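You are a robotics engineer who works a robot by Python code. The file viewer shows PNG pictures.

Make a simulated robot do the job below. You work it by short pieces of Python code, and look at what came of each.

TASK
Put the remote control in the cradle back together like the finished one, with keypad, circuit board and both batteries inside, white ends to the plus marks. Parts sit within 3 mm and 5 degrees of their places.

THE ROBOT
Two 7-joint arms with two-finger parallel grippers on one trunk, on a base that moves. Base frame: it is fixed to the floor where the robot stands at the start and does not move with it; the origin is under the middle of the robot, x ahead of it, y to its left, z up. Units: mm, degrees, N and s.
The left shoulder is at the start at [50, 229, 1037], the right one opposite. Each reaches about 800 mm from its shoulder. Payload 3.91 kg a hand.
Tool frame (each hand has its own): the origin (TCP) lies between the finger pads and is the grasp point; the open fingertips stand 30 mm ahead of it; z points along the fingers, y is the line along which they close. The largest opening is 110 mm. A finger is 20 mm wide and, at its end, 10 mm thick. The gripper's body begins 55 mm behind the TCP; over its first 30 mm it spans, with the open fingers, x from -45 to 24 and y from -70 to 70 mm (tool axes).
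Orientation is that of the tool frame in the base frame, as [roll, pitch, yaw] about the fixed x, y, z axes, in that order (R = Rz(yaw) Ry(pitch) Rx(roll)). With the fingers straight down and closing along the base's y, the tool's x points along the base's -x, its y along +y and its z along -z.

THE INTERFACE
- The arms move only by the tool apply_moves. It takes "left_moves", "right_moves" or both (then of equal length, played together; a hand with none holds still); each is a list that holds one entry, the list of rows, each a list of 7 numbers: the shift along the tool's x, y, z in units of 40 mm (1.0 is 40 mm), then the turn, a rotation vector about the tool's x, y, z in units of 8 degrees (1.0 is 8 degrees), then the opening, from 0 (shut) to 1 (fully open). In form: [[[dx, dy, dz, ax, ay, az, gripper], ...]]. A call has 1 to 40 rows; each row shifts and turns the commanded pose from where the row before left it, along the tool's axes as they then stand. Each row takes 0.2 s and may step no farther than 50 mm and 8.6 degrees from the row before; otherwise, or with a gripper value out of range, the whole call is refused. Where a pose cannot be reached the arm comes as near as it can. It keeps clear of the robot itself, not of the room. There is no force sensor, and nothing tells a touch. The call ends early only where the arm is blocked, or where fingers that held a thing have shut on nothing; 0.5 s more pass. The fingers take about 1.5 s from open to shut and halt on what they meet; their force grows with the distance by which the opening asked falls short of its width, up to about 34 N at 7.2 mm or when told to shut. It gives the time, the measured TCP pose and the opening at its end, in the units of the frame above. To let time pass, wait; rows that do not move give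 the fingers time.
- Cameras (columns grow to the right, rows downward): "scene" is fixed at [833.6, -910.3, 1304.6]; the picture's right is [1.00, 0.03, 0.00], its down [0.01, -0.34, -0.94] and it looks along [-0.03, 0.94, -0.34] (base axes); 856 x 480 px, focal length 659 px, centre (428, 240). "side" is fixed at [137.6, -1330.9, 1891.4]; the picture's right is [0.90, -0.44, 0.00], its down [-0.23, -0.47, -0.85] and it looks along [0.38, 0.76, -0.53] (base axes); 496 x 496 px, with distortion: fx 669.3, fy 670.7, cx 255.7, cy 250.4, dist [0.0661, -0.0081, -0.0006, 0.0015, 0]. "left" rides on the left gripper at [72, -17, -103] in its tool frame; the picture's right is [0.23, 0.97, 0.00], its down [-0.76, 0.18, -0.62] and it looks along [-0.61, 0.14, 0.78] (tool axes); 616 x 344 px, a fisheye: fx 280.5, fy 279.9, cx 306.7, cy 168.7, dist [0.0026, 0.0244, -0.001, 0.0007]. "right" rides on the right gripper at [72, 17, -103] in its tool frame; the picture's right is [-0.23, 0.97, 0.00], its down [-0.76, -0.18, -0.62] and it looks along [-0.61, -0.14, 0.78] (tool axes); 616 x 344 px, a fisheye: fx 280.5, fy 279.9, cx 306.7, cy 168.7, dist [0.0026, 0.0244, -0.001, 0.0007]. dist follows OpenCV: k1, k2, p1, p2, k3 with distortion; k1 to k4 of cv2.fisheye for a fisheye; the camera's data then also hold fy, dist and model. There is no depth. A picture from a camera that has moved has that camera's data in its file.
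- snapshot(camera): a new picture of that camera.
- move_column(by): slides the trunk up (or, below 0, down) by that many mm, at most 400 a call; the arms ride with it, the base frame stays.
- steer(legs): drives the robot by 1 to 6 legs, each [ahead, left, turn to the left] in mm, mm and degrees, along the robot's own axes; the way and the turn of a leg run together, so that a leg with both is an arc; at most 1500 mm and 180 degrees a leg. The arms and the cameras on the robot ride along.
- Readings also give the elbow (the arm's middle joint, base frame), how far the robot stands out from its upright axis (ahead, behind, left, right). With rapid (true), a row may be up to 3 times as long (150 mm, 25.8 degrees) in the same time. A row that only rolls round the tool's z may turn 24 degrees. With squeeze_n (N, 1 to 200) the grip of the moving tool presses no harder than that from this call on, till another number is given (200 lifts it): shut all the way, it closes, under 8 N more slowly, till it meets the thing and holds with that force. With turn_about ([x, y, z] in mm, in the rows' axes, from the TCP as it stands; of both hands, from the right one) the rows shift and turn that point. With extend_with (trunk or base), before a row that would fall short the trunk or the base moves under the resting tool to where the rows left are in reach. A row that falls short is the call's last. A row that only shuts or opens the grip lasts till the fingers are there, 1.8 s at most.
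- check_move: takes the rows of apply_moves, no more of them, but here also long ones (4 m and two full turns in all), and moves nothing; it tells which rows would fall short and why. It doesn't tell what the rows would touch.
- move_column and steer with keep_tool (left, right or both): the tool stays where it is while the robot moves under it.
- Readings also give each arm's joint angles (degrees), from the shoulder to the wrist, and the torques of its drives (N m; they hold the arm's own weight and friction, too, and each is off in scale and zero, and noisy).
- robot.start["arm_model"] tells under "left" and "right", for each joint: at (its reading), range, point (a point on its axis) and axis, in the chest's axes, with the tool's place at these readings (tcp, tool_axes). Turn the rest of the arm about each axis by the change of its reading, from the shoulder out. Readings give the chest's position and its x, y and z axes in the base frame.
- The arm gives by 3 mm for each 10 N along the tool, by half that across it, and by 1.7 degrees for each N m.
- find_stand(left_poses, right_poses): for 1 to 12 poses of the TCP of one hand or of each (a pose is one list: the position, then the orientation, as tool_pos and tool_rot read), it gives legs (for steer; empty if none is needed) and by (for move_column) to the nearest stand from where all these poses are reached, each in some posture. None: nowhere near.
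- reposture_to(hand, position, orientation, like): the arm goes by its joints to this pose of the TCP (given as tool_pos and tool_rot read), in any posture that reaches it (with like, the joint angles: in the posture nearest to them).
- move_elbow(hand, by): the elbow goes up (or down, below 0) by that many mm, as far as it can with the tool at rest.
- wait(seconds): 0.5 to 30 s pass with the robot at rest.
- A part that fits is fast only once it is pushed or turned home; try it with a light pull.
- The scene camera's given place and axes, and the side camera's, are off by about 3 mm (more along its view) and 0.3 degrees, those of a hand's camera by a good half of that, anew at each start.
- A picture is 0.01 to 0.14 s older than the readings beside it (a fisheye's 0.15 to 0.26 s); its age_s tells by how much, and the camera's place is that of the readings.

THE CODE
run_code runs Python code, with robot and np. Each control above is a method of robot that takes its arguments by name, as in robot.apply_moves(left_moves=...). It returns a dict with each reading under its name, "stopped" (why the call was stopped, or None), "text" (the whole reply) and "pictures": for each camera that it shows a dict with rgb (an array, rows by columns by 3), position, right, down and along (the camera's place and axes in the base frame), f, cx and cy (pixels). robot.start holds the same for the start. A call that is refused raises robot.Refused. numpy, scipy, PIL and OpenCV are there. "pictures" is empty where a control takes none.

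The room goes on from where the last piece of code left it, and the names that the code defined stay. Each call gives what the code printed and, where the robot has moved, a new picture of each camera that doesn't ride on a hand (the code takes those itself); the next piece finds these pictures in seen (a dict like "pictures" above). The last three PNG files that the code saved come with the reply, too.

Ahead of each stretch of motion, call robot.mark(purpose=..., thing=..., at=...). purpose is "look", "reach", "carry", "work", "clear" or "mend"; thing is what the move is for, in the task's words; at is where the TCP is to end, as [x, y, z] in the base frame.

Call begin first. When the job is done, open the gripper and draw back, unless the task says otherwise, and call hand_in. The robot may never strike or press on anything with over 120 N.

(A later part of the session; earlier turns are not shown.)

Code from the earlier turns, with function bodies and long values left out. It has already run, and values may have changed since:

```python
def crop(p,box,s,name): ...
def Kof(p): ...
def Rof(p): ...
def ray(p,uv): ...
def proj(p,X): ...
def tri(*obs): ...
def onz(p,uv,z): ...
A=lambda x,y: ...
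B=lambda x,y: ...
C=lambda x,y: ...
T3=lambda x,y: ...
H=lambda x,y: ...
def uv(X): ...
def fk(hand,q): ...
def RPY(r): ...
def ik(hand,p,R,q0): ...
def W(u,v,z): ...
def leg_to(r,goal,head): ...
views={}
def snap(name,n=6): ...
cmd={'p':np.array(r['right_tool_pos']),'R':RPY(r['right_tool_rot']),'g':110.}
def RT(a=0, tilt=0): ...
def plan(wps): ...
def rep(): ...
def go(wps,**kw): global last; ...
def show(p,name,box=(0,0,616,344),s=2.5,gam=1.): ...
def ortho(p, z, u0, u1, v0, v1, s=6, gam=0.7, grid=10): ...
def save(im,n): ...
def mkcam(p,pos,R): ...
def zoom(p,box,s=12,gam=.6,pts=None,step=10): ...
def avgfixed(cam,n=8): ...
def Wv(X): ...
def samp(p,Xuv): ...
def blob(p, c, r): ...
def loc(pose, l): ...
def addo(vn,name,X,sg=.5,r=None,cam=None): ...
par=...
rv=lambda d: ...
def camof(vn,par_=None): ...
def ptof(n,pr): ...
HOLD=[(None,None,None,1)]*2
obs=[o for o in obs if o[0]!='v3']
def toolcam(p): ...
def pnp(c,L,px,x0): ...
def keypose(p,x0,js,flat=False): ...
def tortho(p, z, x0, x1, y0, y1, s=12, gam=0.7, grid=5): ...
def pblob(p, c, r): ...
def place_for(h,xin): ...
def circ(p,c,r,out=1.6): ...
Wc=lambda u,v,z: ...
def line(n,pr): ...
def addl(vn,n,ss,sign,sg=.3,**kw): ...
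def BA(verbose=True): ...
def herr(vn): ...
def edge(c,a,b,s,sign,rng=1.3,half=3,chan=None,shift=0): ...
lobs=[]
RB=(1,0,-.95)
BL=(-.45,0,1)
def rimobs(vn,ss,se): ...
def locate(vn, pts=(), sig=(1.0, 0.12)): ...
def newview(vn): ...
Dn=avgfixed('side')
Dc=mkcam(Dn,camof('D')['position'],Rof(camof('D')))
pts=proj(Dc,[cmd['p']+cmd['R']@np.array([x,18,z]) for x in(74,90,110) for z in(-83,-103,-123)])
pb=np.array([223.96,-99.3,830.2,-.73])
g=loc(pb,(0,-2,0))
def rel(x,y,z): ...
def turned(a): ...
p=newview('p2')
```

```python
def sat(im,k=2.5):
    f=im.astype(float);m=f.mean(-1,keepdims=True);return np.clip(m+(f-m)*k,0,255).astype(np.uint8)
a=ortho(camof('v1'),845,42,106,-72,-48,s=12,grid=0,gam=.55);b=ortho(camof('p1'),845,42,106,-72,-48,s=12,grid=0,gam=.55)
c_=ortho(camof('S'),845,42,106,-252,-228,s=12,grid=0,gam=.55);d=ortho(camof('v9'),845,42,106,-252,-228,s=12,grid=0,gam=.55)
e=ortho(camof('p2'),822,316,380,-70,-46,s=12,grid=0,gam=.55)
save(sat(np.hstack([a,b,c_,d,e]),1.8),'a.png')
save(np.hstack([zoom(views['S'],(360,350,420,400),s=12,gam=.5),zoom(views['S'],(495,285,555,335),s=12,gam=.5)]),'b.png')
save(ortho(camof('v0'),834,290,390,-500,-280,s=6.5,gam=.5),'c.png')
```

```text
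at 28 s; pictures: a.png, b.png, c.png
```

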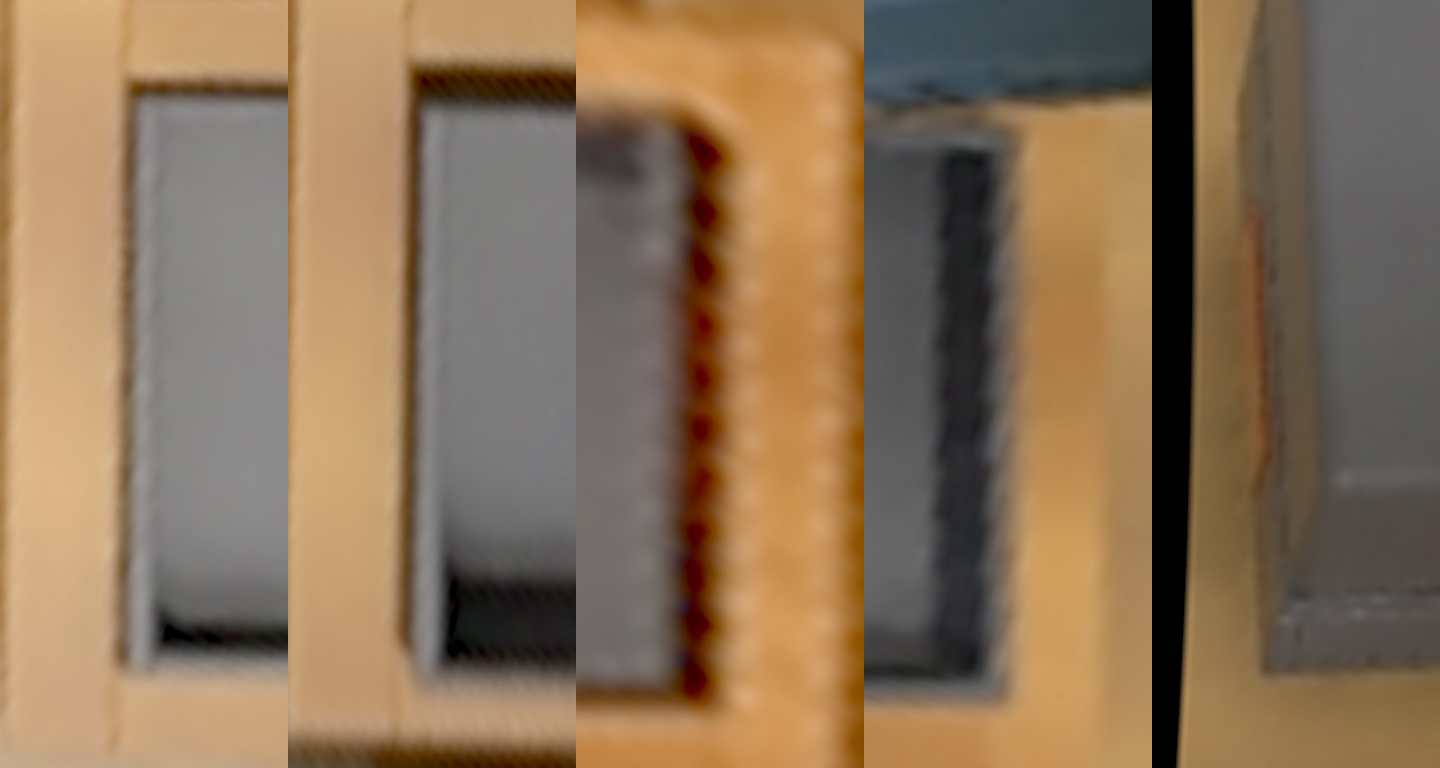

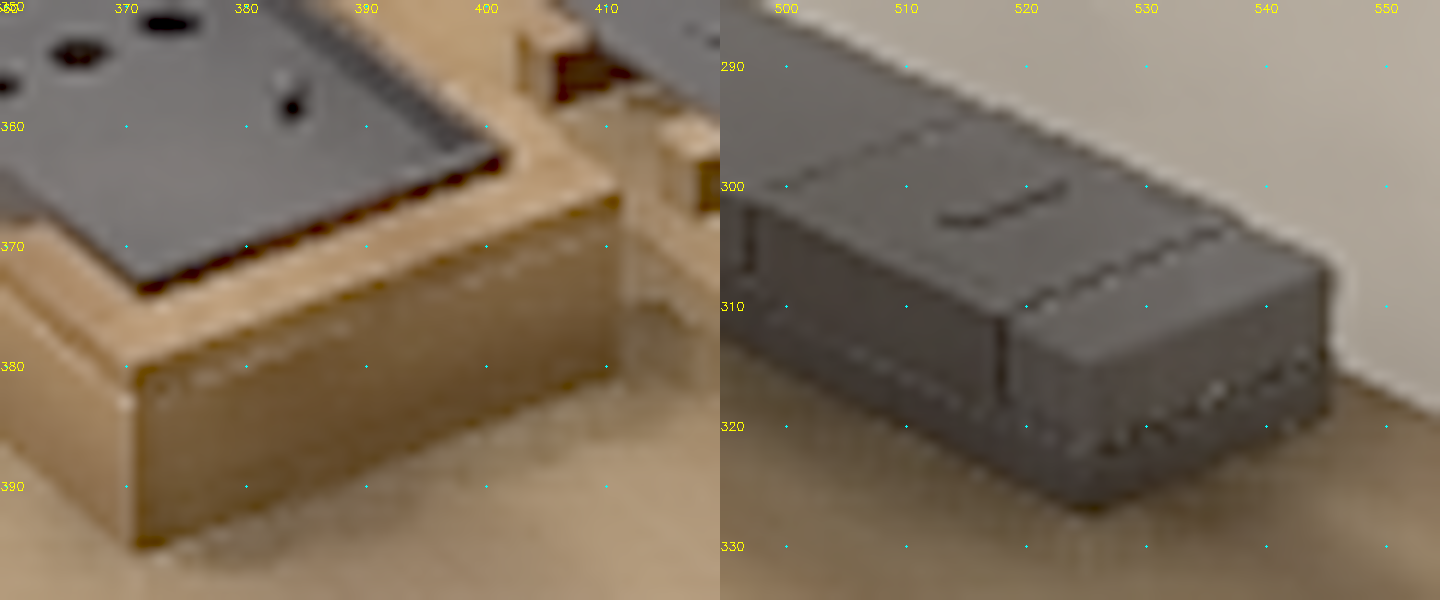

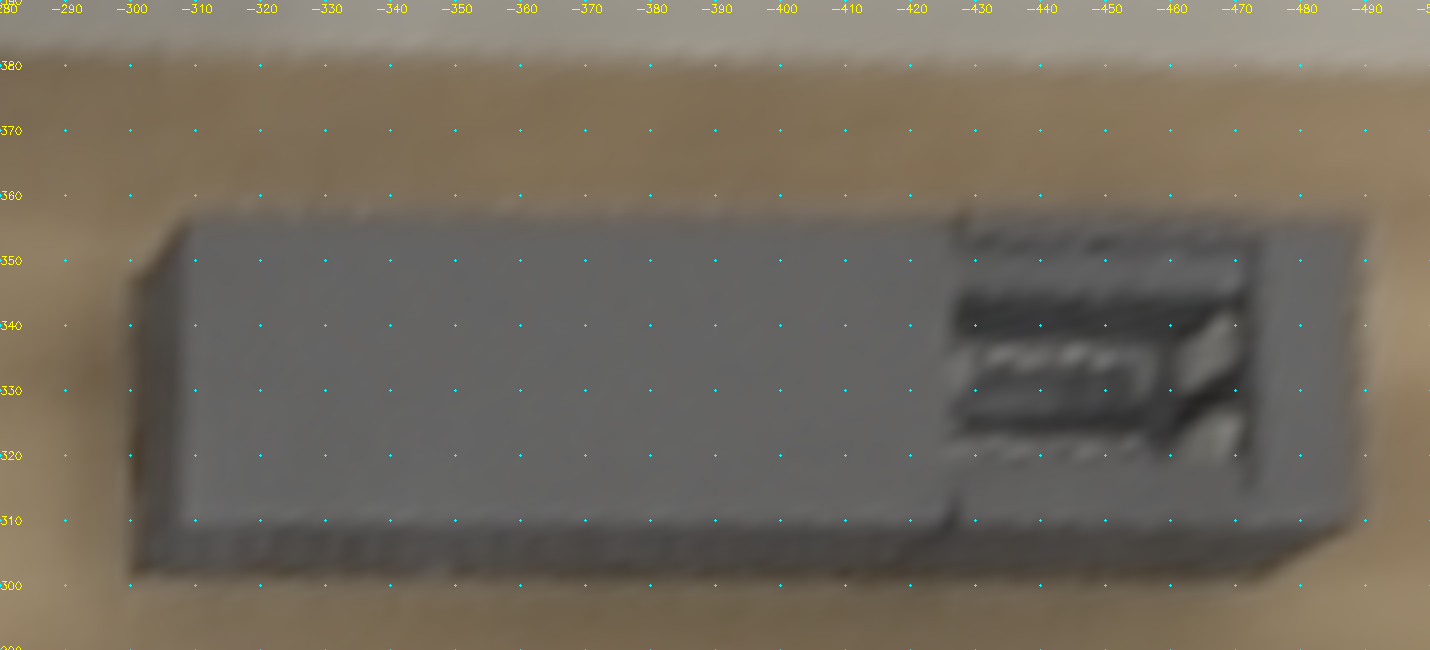

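```python
Sn=avgfixed('scene',40);Sc=mkcam(Sn,camof('S')['position'],Rof(camof('S')));h=par['hole'].copy()
ys=np.arange(-22,23,4.)
for y in ys:
    X=loc(h,np.stack(np.broadcast_arrays(y+np.linspace(-2.2,2.2,12)[None,:],np.linspace(-90,-93.5,8)[:,None],6.3),-1));q=samp(Sc,X).mean((0,1));print(y,q.round(1),round(float(q[0]-2*q[1]+q[2]),1))
def pcbpose(p,z=27.8):
    c=toolcam(p);o=[]
    for X,r in[((57.6,0,z),9),((-60.5,12.1,z),5.5)]:
        u=pblob(p,proj(c,X),r);o.append(onz(c,u,z))
    return np.array(o)
print(pcbpose(views['p2']))
pin=np.array([1.6,.05,27.8,0,0,0]);g,a=place_for(h,pin);off=np.array([-.6,.1,0])
robot.mark(purpose='carry',thing='circuit board',at=list(W(g[0],g[1],878.2)))
u0=uv(cmd['p'])
go([(W(u0[0]-1,u0[1],868),None,None,10),(W(200,-112,886),None,None,17),(Wc(100,-146,891),RT(a),None,27),(Wc(g[0]+2,g[1],887),None,None,13),(Wc(g[0],g[1],882),None,None,3)]+HOLD)
p=newview('p3');rimobs('p3',[14,26,38,50],[]);e=locate('p3')
show(p,'a.png',gam=.7);save(tortho(p,27.8,-75,65,-36,40,s=10),'b.png')
save(np.vstack([ortho(camof(v),845.3,40,115,-230,-80,s=8,grid=5) for v in('p3','v1')]),'c.png')
```

```text
-22.0 [26.1 17.5 13.3] 4.5
-18.0 [25.6 17.  13. ] 4.6
-14.0 [26.6 16.8 12.4] 5.4
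-10.0 [30.7 18.  12.3] 7.0
-6.0 [34.  20.4 14.7] 8.0
-2.0 [32.5 19.4 14.2] 7.9
2.0 [33.7 19.4 14.1] 9.0
6.0 [32.7 18.  12.5] 9.3
10.0 [28.6 17.8 13.8] 6.8
14.0 [28.6 20.2 15.7] 3.9
18.0 [28.  18.9 14. ] 4.2
22.0 [70.1 46.6 28.3] 5.2
[[ 57.63  -0.08  27.8 ]
 [-60.53  11.97  27.8 ]]
t 31.2 stop None uvz [  71.99 -150.53  882.  ] cmd [  73.6  -150.54  882.  ] rot err uvz [ 0.2  -0.1  -0.14] w 40.0
  q [114.7, 52.8, -113.1, 115.6, -78.0, 81.0, -0.2] tau [9.71, -1.06, 3.8, -1.12, 0.05, -0.07, -0.12] chest [354.3, -376.9, 1035.7] elbow [  45. -446. 1114.]
p3 o+ [0.39 0.46 0.31 0.28]
p3 i+ [0.21 0.13 0.26 0.23]
p3 i- [0.55 0.6  0.53 0.69]
p3 o- [-0.37 -0.11 -0.15 -0.09]
rms 1.73
hand err p3 [-0.88  0.1  -0.23  0.   -0.   -0.  ]
at 31 s; pictures: scene, side, a.png, b.png, c.png
```

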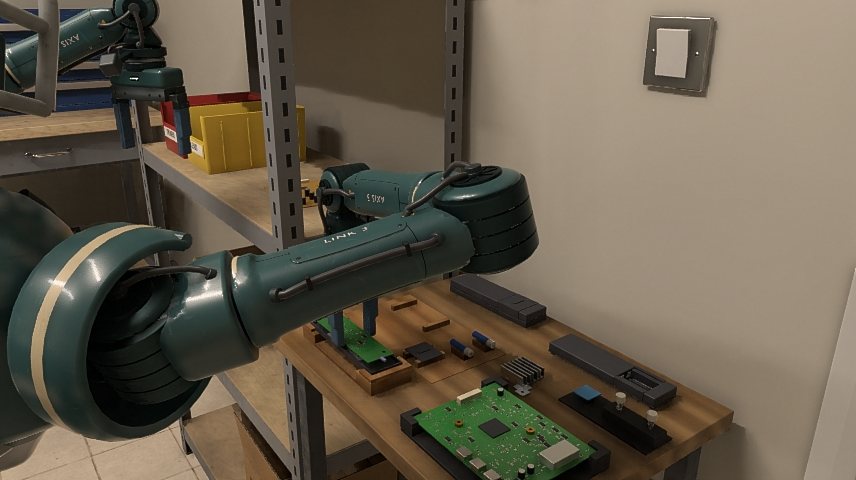

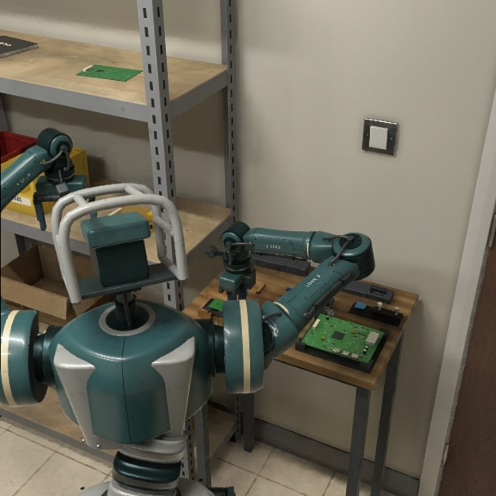

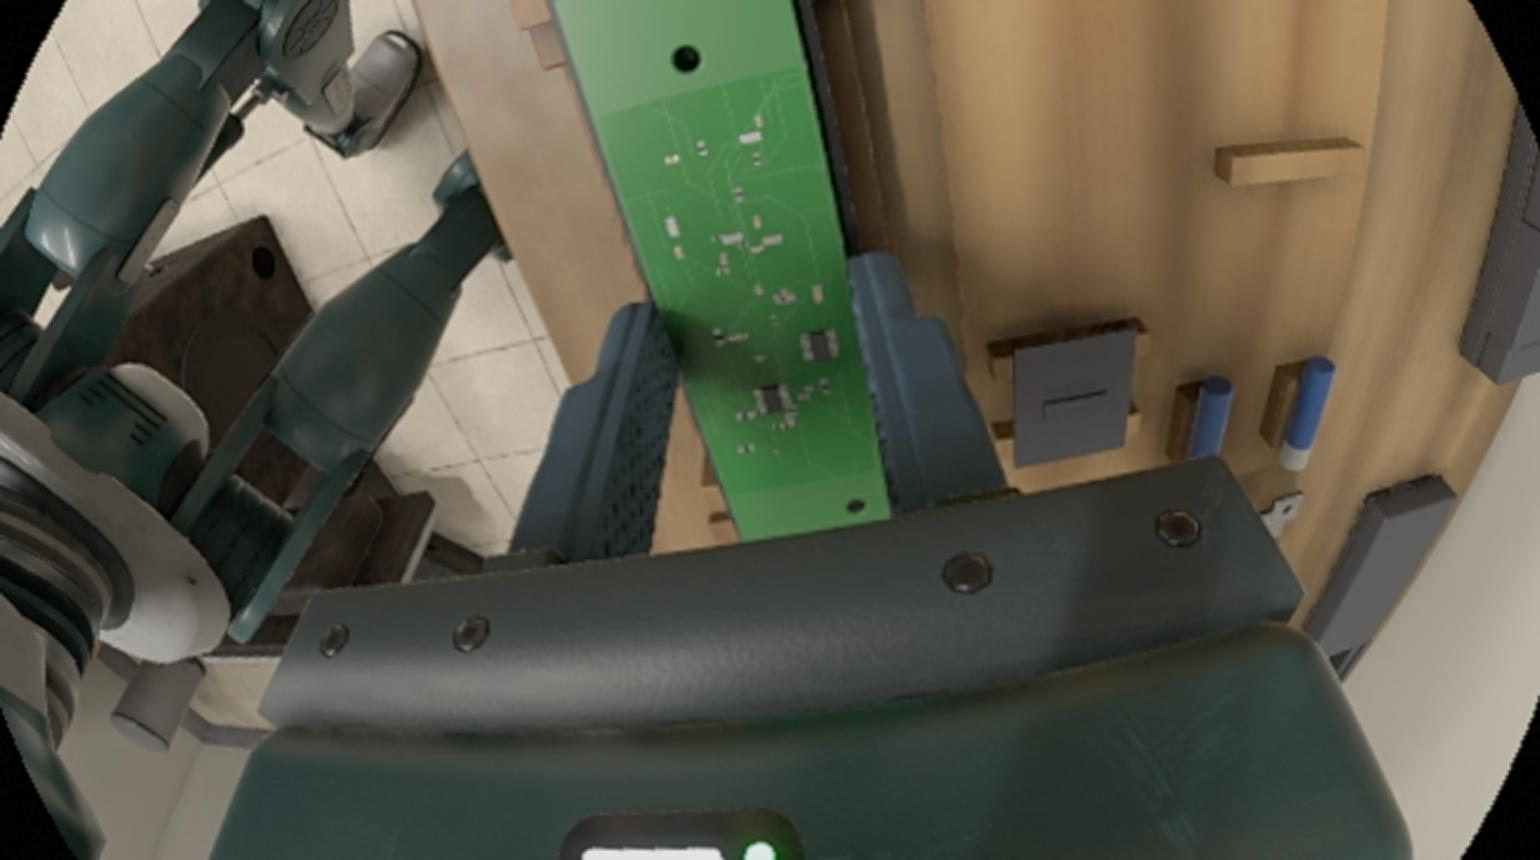

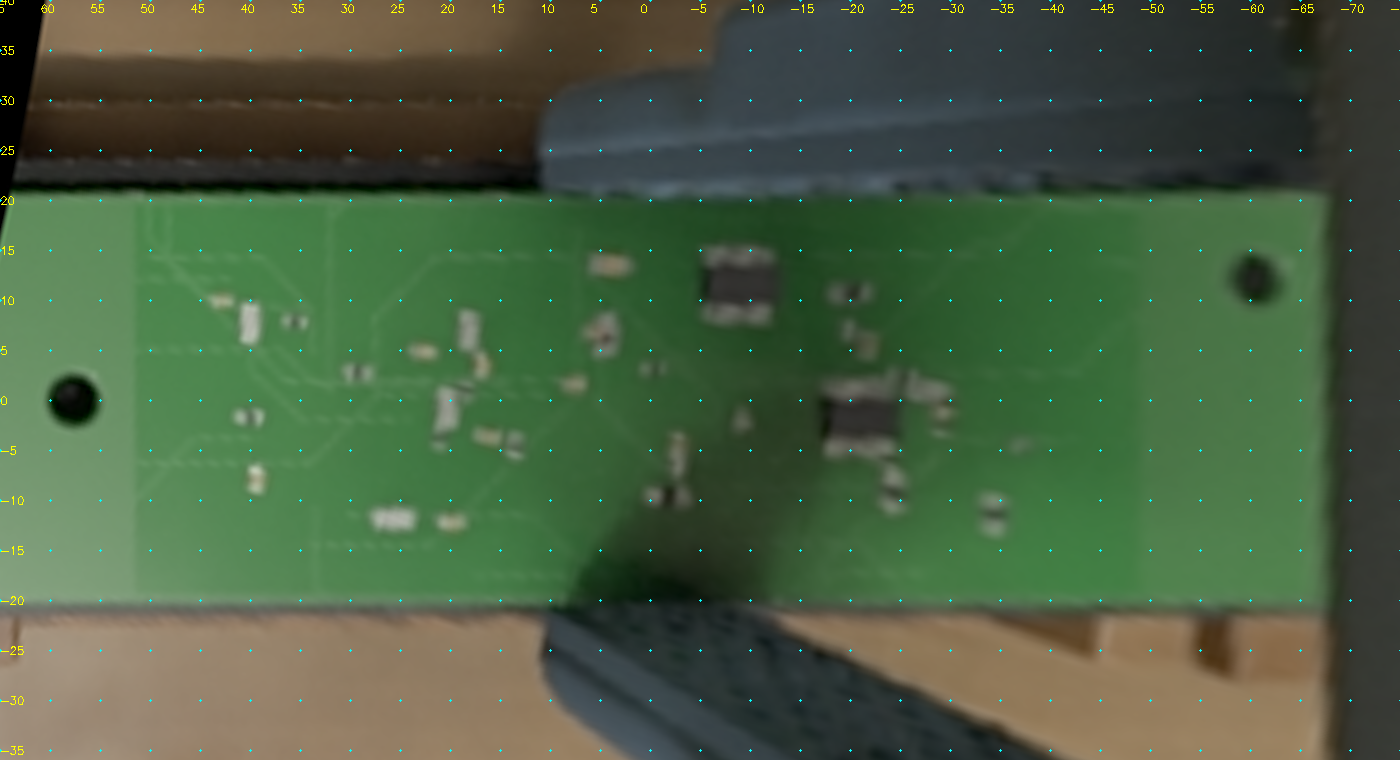

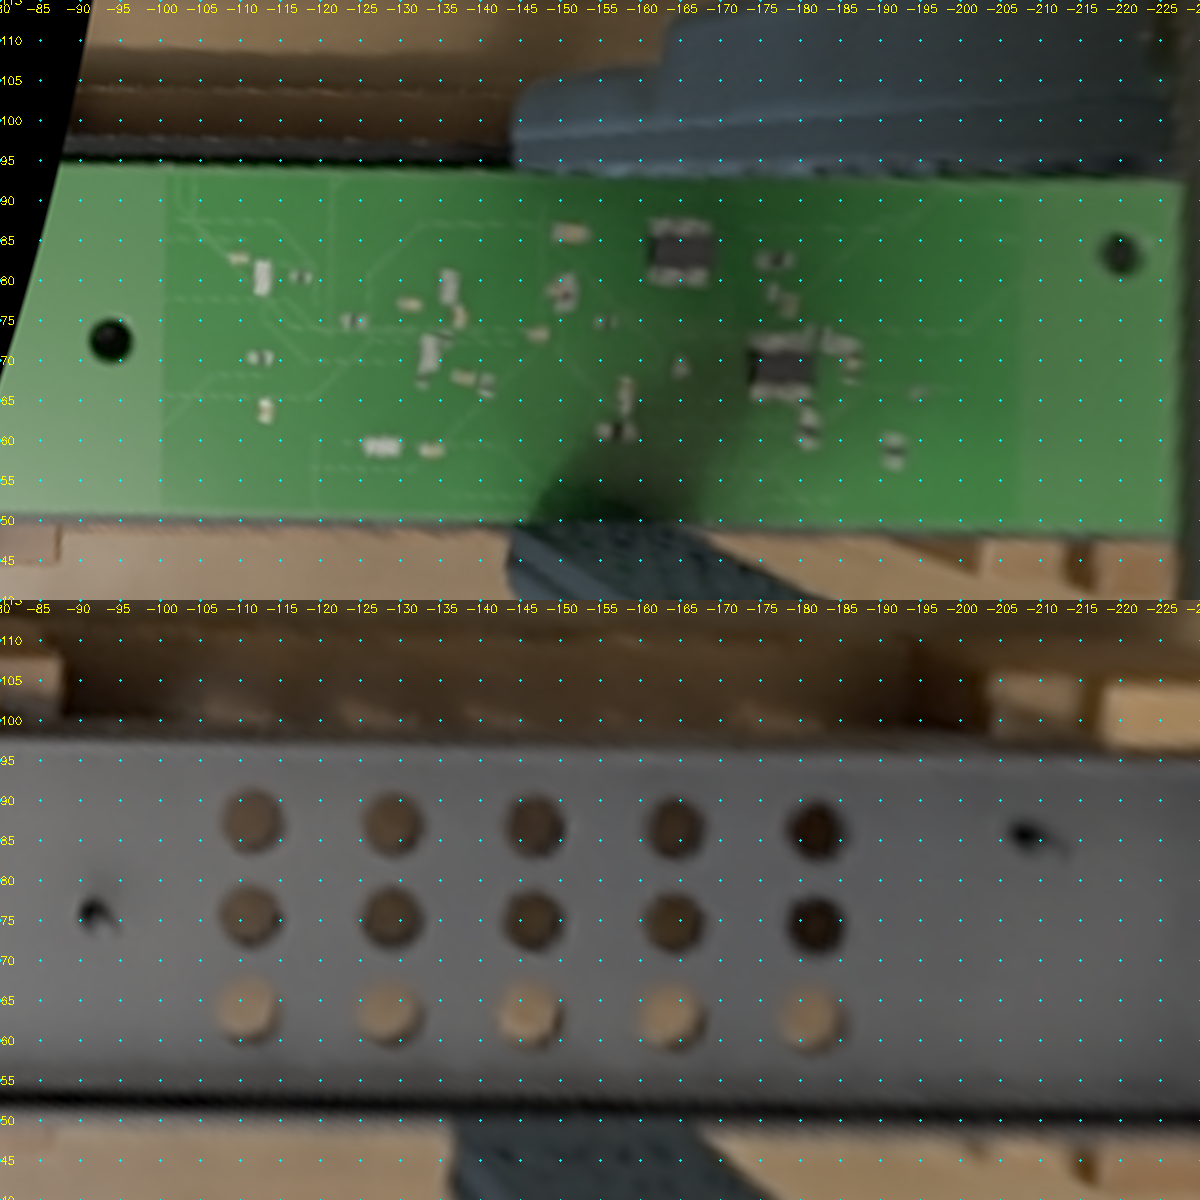

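```python
lobs=[o for o in lobs if not(o[0]=='p3' and o[1]=='i-')]
addl('p3','o-',[-60,-45,-30],-1,chan=RB,rng=2)
off=locate('p3')[:3]
go([(Wc(g[0],g[1],878.4),None,None,1.5)]+HOLD)
p=newview('p4');addl('p4','o+',[14,26,38,50],-1,chan=BL);addl('p4','i+',[14,26,38,50],1,chan=BL,rng=1);addl('p4','o-',[-60,-45,-30,14,26,38,50],-1,chan=RB,rng=2);off=locate('p4')[:3]
print(uv(cmd['p'])+off-[g[0],g[1],878.4])
save(np.hstack([tortho(views[v],27.8,51.6,63.6,-6,6,s=50,grid=1,gam=.45) for v in('p3','p4')]),'a.png')
save(tortho(p,27.8,-75,65,-36,40,s=10),'b.png')
```

```text
p3 o- [-0.44 -1.99 -0.63]
rms 1.84
hand err p3 [-0.75  0.1  -1.4   0.04 -0.    0.12]
t 32.1 stop None uvz [  73.28 -150.01  879.5 ] cmd [  73.75 -150.54  879.8 ] rot err uvz [ 0.1  -0.1  -0.14] w 40.0
  q [114.6, 52.8, -113.1, 115.6, -78.2, 80.8, -0.1] tau [9.78, -2.45, 4.24, -1.03, -0.01, -0.01, -0.04] chest [354.3, -376.9, 1035.7] elbow [  47. -449. 1115.]
p4 o+ [-0.35 -0.24 -0.3  -0.26]
p4 i+ [-0.02 -0.1  -0.03 -0.05]
p4 o- [ 0.31 -2.15  0.13  0.21  0.34  0.34  0.29]
rms 2.91
hand err p4 [-0.58  0.1  -0.27  0.04  0.    0.09]
[ 0.18 -0.    1.14]
at 32 s; pictures: scene, side, a.png, b.png
```

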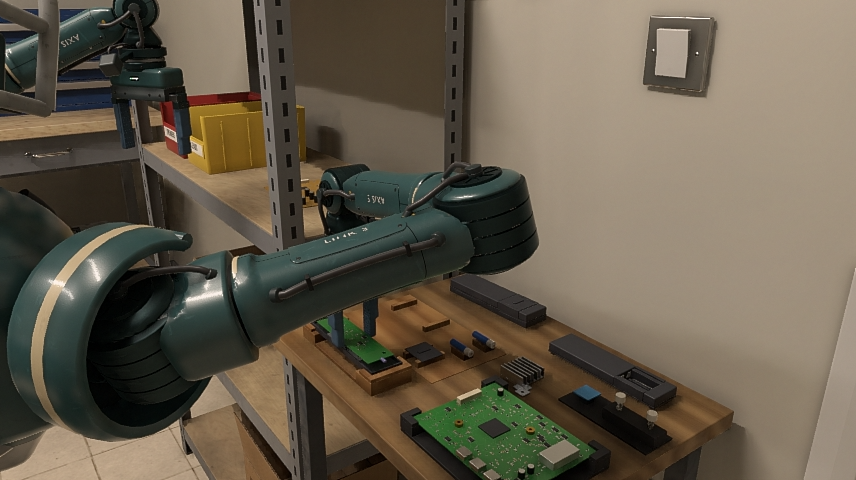

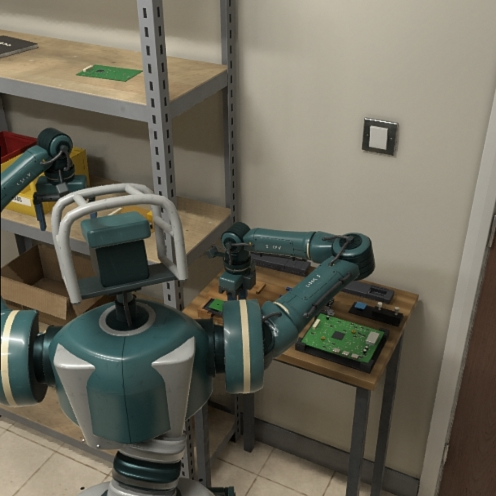

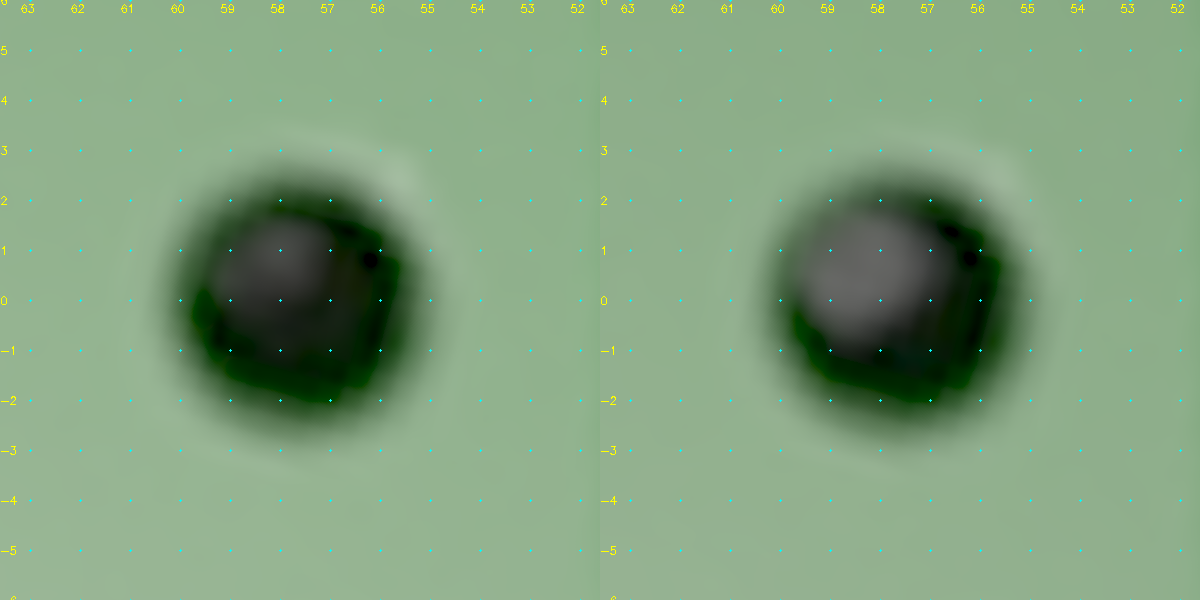

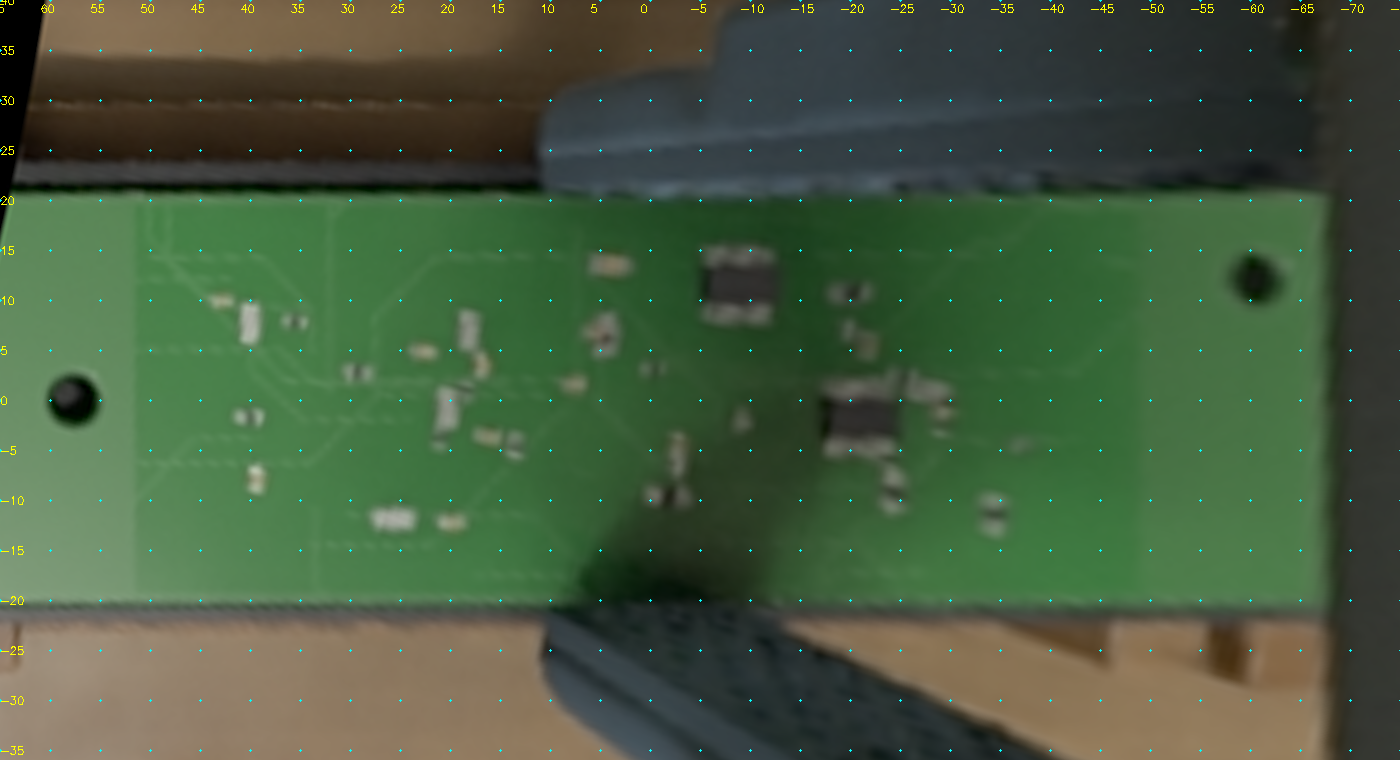

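```python
lobs=[o for o in lobs if o[0] not in('p3','p4')]
go([(Wc(g[0],g[1],878.2),None,None,1.4),(None,None,None,1)])
robot.mark(purpose='clear',thing='circuit board',at=list(cmd['p']))
go([(None,None,47,1)]+HOLD)
p=newview('p5');show(p,'a.png',gam=.7);save(tortho(p,34.2,-75,65,-36,40,s=10),'b.png')
Sn=avgfixed('scene');save(zoom(Sn,(305,305,425,395),s=10),'c.png')
```

```text
t 32.7 stop None uvz [  72.15 -151.29  878.6 ] cmd [  73.58 -150.54  878.47] rot err uvz [ 0.1  -0.1  -0.14] w 40.0
  q [114.4, 52.8, -113.2, 115.6, -78.4, 80.6, -0.1] tau [10.52, -2.6, 4.08, -1.15, -0.04, -0.2, 0.01] chest [354.3, -376.9, 1035.7] elbow [  46. -449. 1113.]
t 33.6 stop None uvz [  72.15 -151.29  878.5 ] cmd [  73.58 -150.54  878.47] rot err uvz [ 0.2  -0.1  -0.04] w 47.3
  q [114.4, 52.8, -113.2, 115.6, -78.4, 80.6, -0.1] tau [10.14, -2.02, 4.03, -1.17, 0.02, -0.08, 0.01] chest [354.3, -376.9, 1035.7] elbow [  46. -449. 1113.]
at 34 s; pictures: scene, side, a.png, b.png, c.png
```

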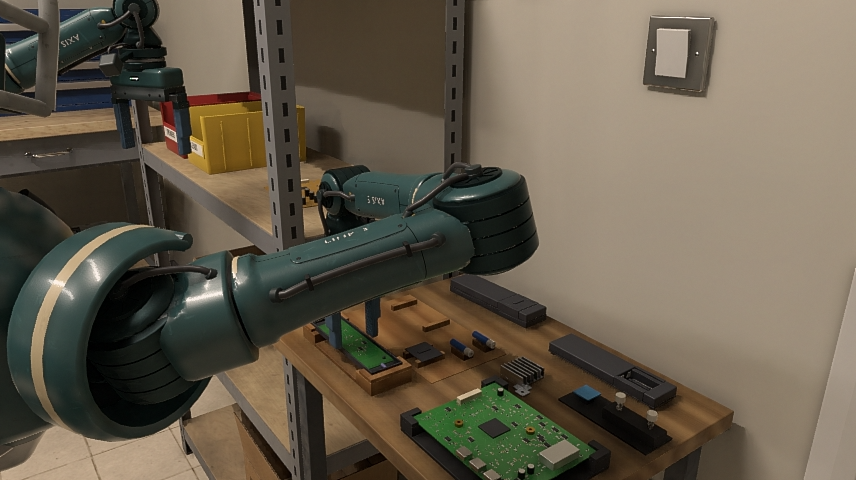

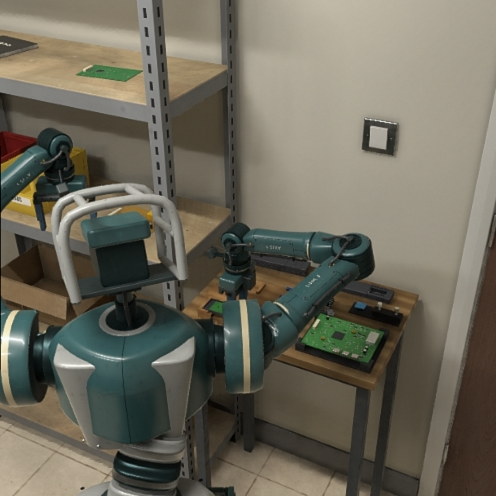

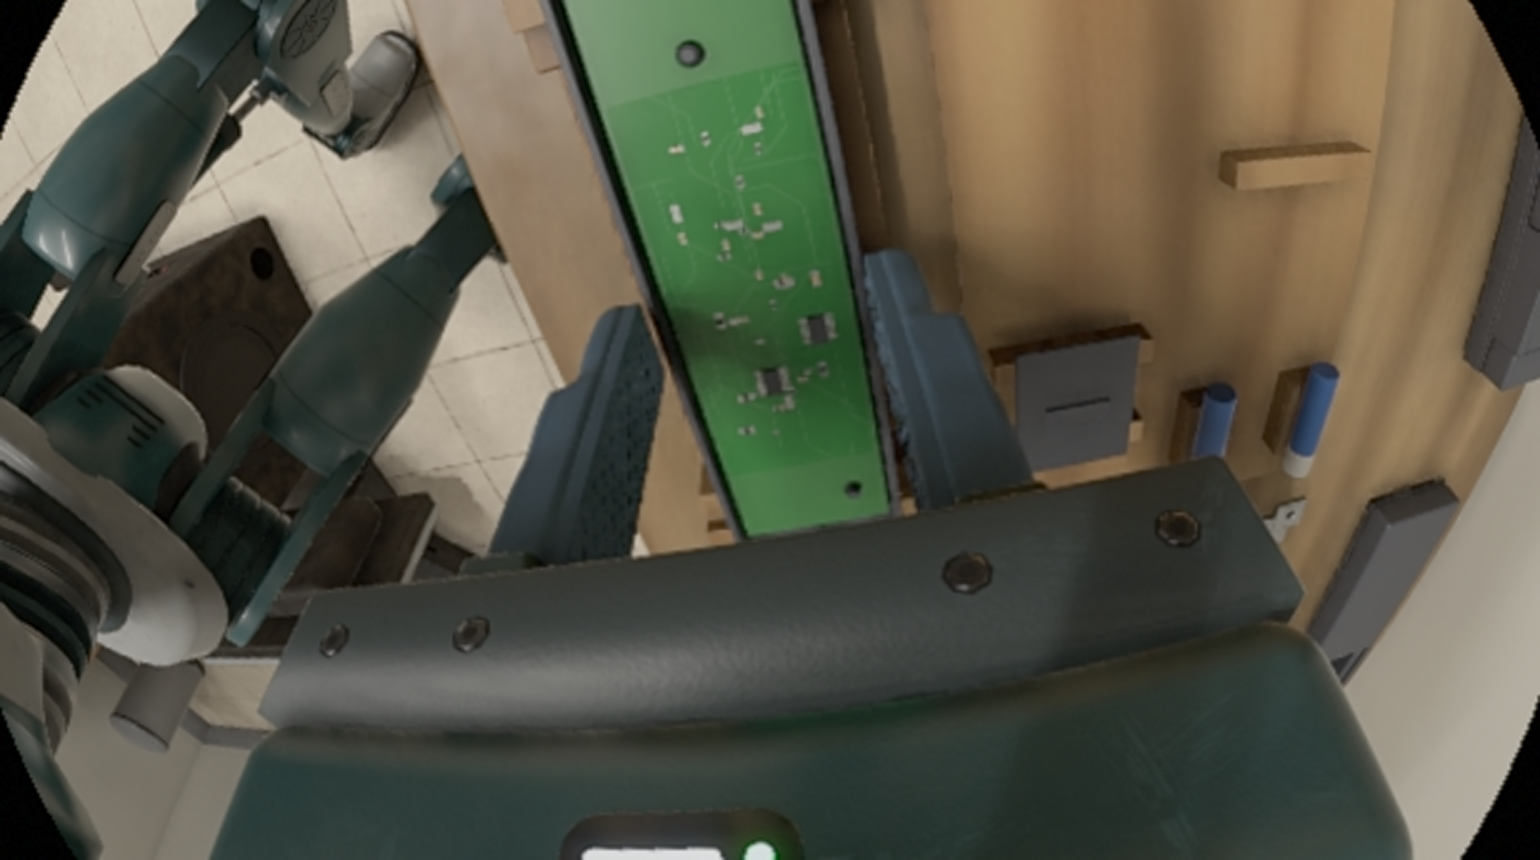

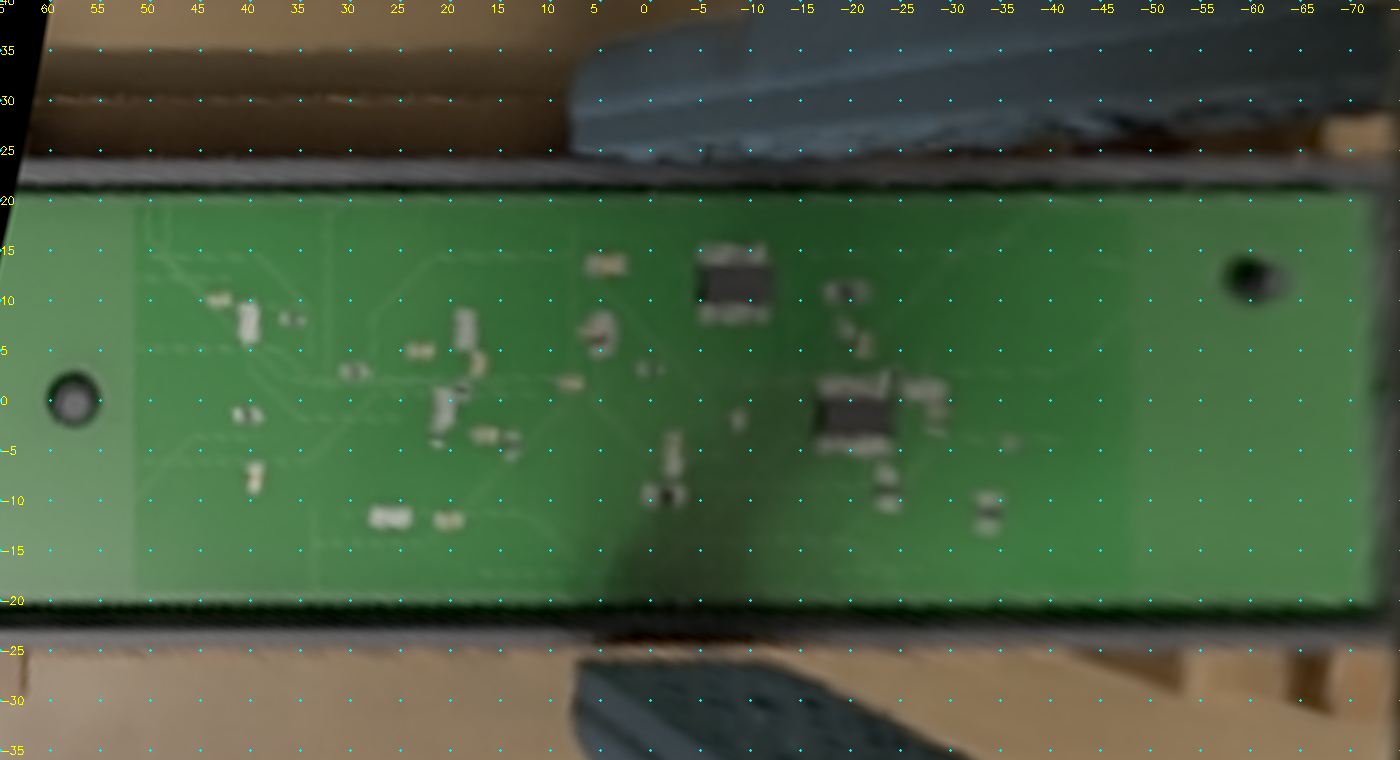

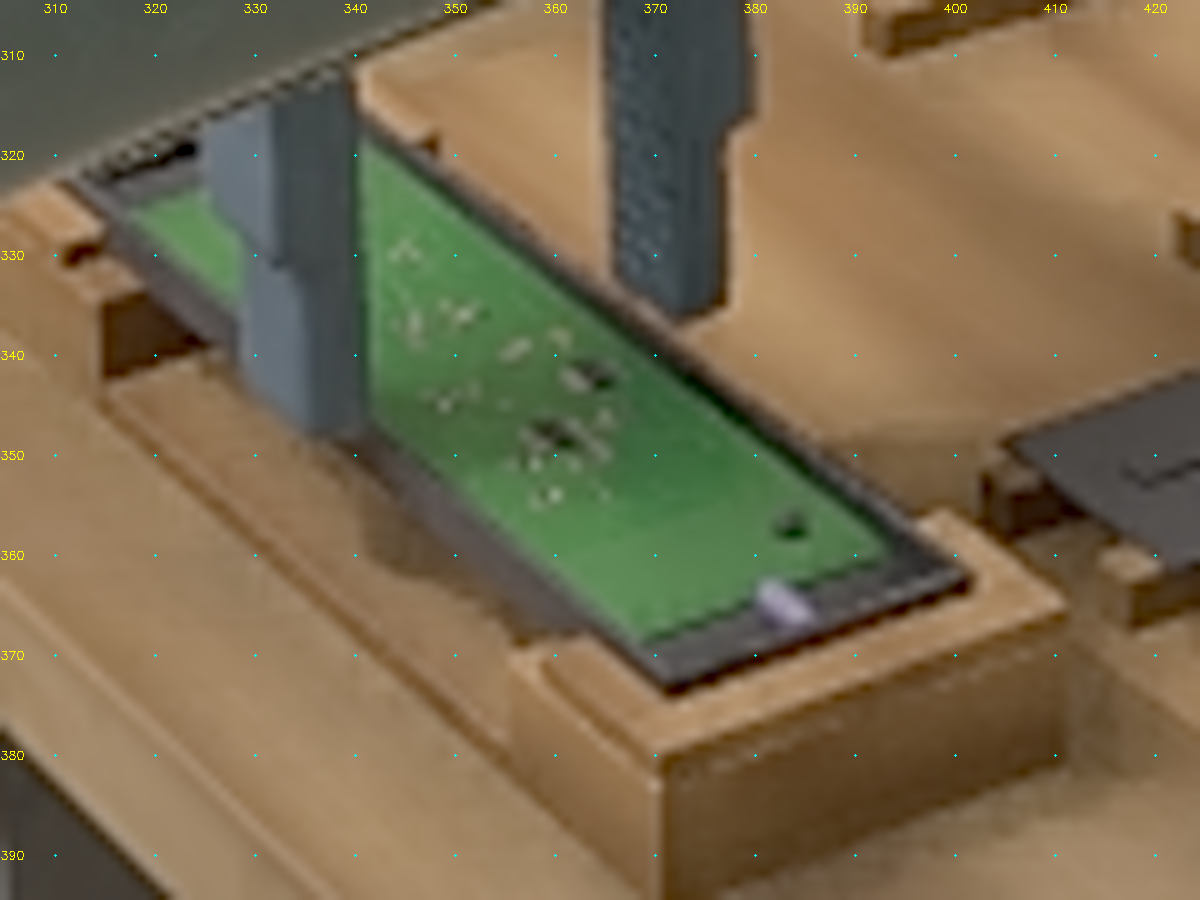

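```python
Sc,Dc=camof('S'),camof('D')
for a_,b_ in [((650,16),T3(1093,354)),((643.5,85),T3(1087,452)),((712,18),T3(1194,370)),((703,92),T3(1186,467))]:
    X,e=tri((Sc,a_),(Dc,b_));print('switch',uv(X),e)
X,e=tri((Sc,B(1268,607)),(Dc,C(1243,325)),(camof('v0'),H(109,292)));print('table BR',uv(X),e)
print('table BL',uv(onz(camof('v0'),H(778,463),819)))
print('skirting foot',uv(onz(Dc,T3(900,1362),0)))
tc=toolcam(p)
for px in [(262,712),(312,593),(1217,457),(1302,595)]:
    d=ray(tc,H(*px));print('body',tc['position']+d*(24-tc['position'][0])/d[0])
for n,ob in [('NL',[(Sc,B(347,264)),(Dc,C(782,265)),(camof('v0'),proj(camof('v0'),W(309.5,-307.5,834)))]),
  ('FL',[(Sc,B(457,217)),(Dc,C(812,226)),(camof('v0'),proj(camof('v0'),W(356.5,-308,834)))]),
  ('FR',[(Sc,B(984,487)),(Dc,C(1120,303)),(camof('v0'),proj(camof('v0'),W(356.5,-490,834)))]),
  ('NR',[(Sc,B(873,545)),(Dc,C(1097,345)),(camof('v0'),proj(camof('v0'),W(309,-489,834)))])]:
    X,e=tri(*ob);print(n,uv(X),e)
save(zoom(views['S'],(540,325,690,420),s=10,gam=.45),'a.png')
save(zoom(views['v9'],(510,155,610,280),s=9,gam=.5),'b.png')
save(zoom(views['v6'],(500,155,600,280),s=9,gam=.5),'c.png')
```

```text
switch [ 411.66 -339.47 1283.74] [array([-0.4,  0.3]), array([ 0.2, -0.2])]
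switch [ 408.7  -343.47 1198.48] [array([-0.5,  0.5]), array([ 0.2, -0.2])]
switch [ 412.03 -424.63 1283.55] [array([-0.3,  0.2]), array([ 0.1, -0.1])]
switch [ 410.65 -428.12 1199.19] [array([ 0.1, -0.1]), array([-0.,  0.])]
table BR [ 388.02 -544.19  820.27] [array([-0.7, -0.5]), array([0.4, 0.1]), array([ 0.2, -0. ])]
table BL [396.4   -4.68 819.  ]
skirting foot [ 418.66 -214.45    0.  ]
body [ 24.   -51.94 -74.9 ]
body [ 24.   -53.09 -56.85]
body [ 24.    53.88 -57.01]
body [ 24.    53.94 -75.01]
NL [ 307.81 -305.73  837.18] [array([-0. , -0.4]), array([0. , 0.3]), array([-0. ,  0.2])]
FL [ 354.08 -306.31  836.85] [array([-0. ,  0.3]), array([-0. , -0.2]), array([ 0. , -0.1])]
FR [ 352.76 -484.22  838.28] [array([-0.6, -1. ]), array([0.5, 0.3]), array([ 0.4, -0.1])]
NR [ 306.7  -483.8   838.99] [array([-0.5, -1.1]), array([0.3, 0.7]), array([-0.1,  0.4])]
at 34 s; pictures: a.png, b.png, c.png
```

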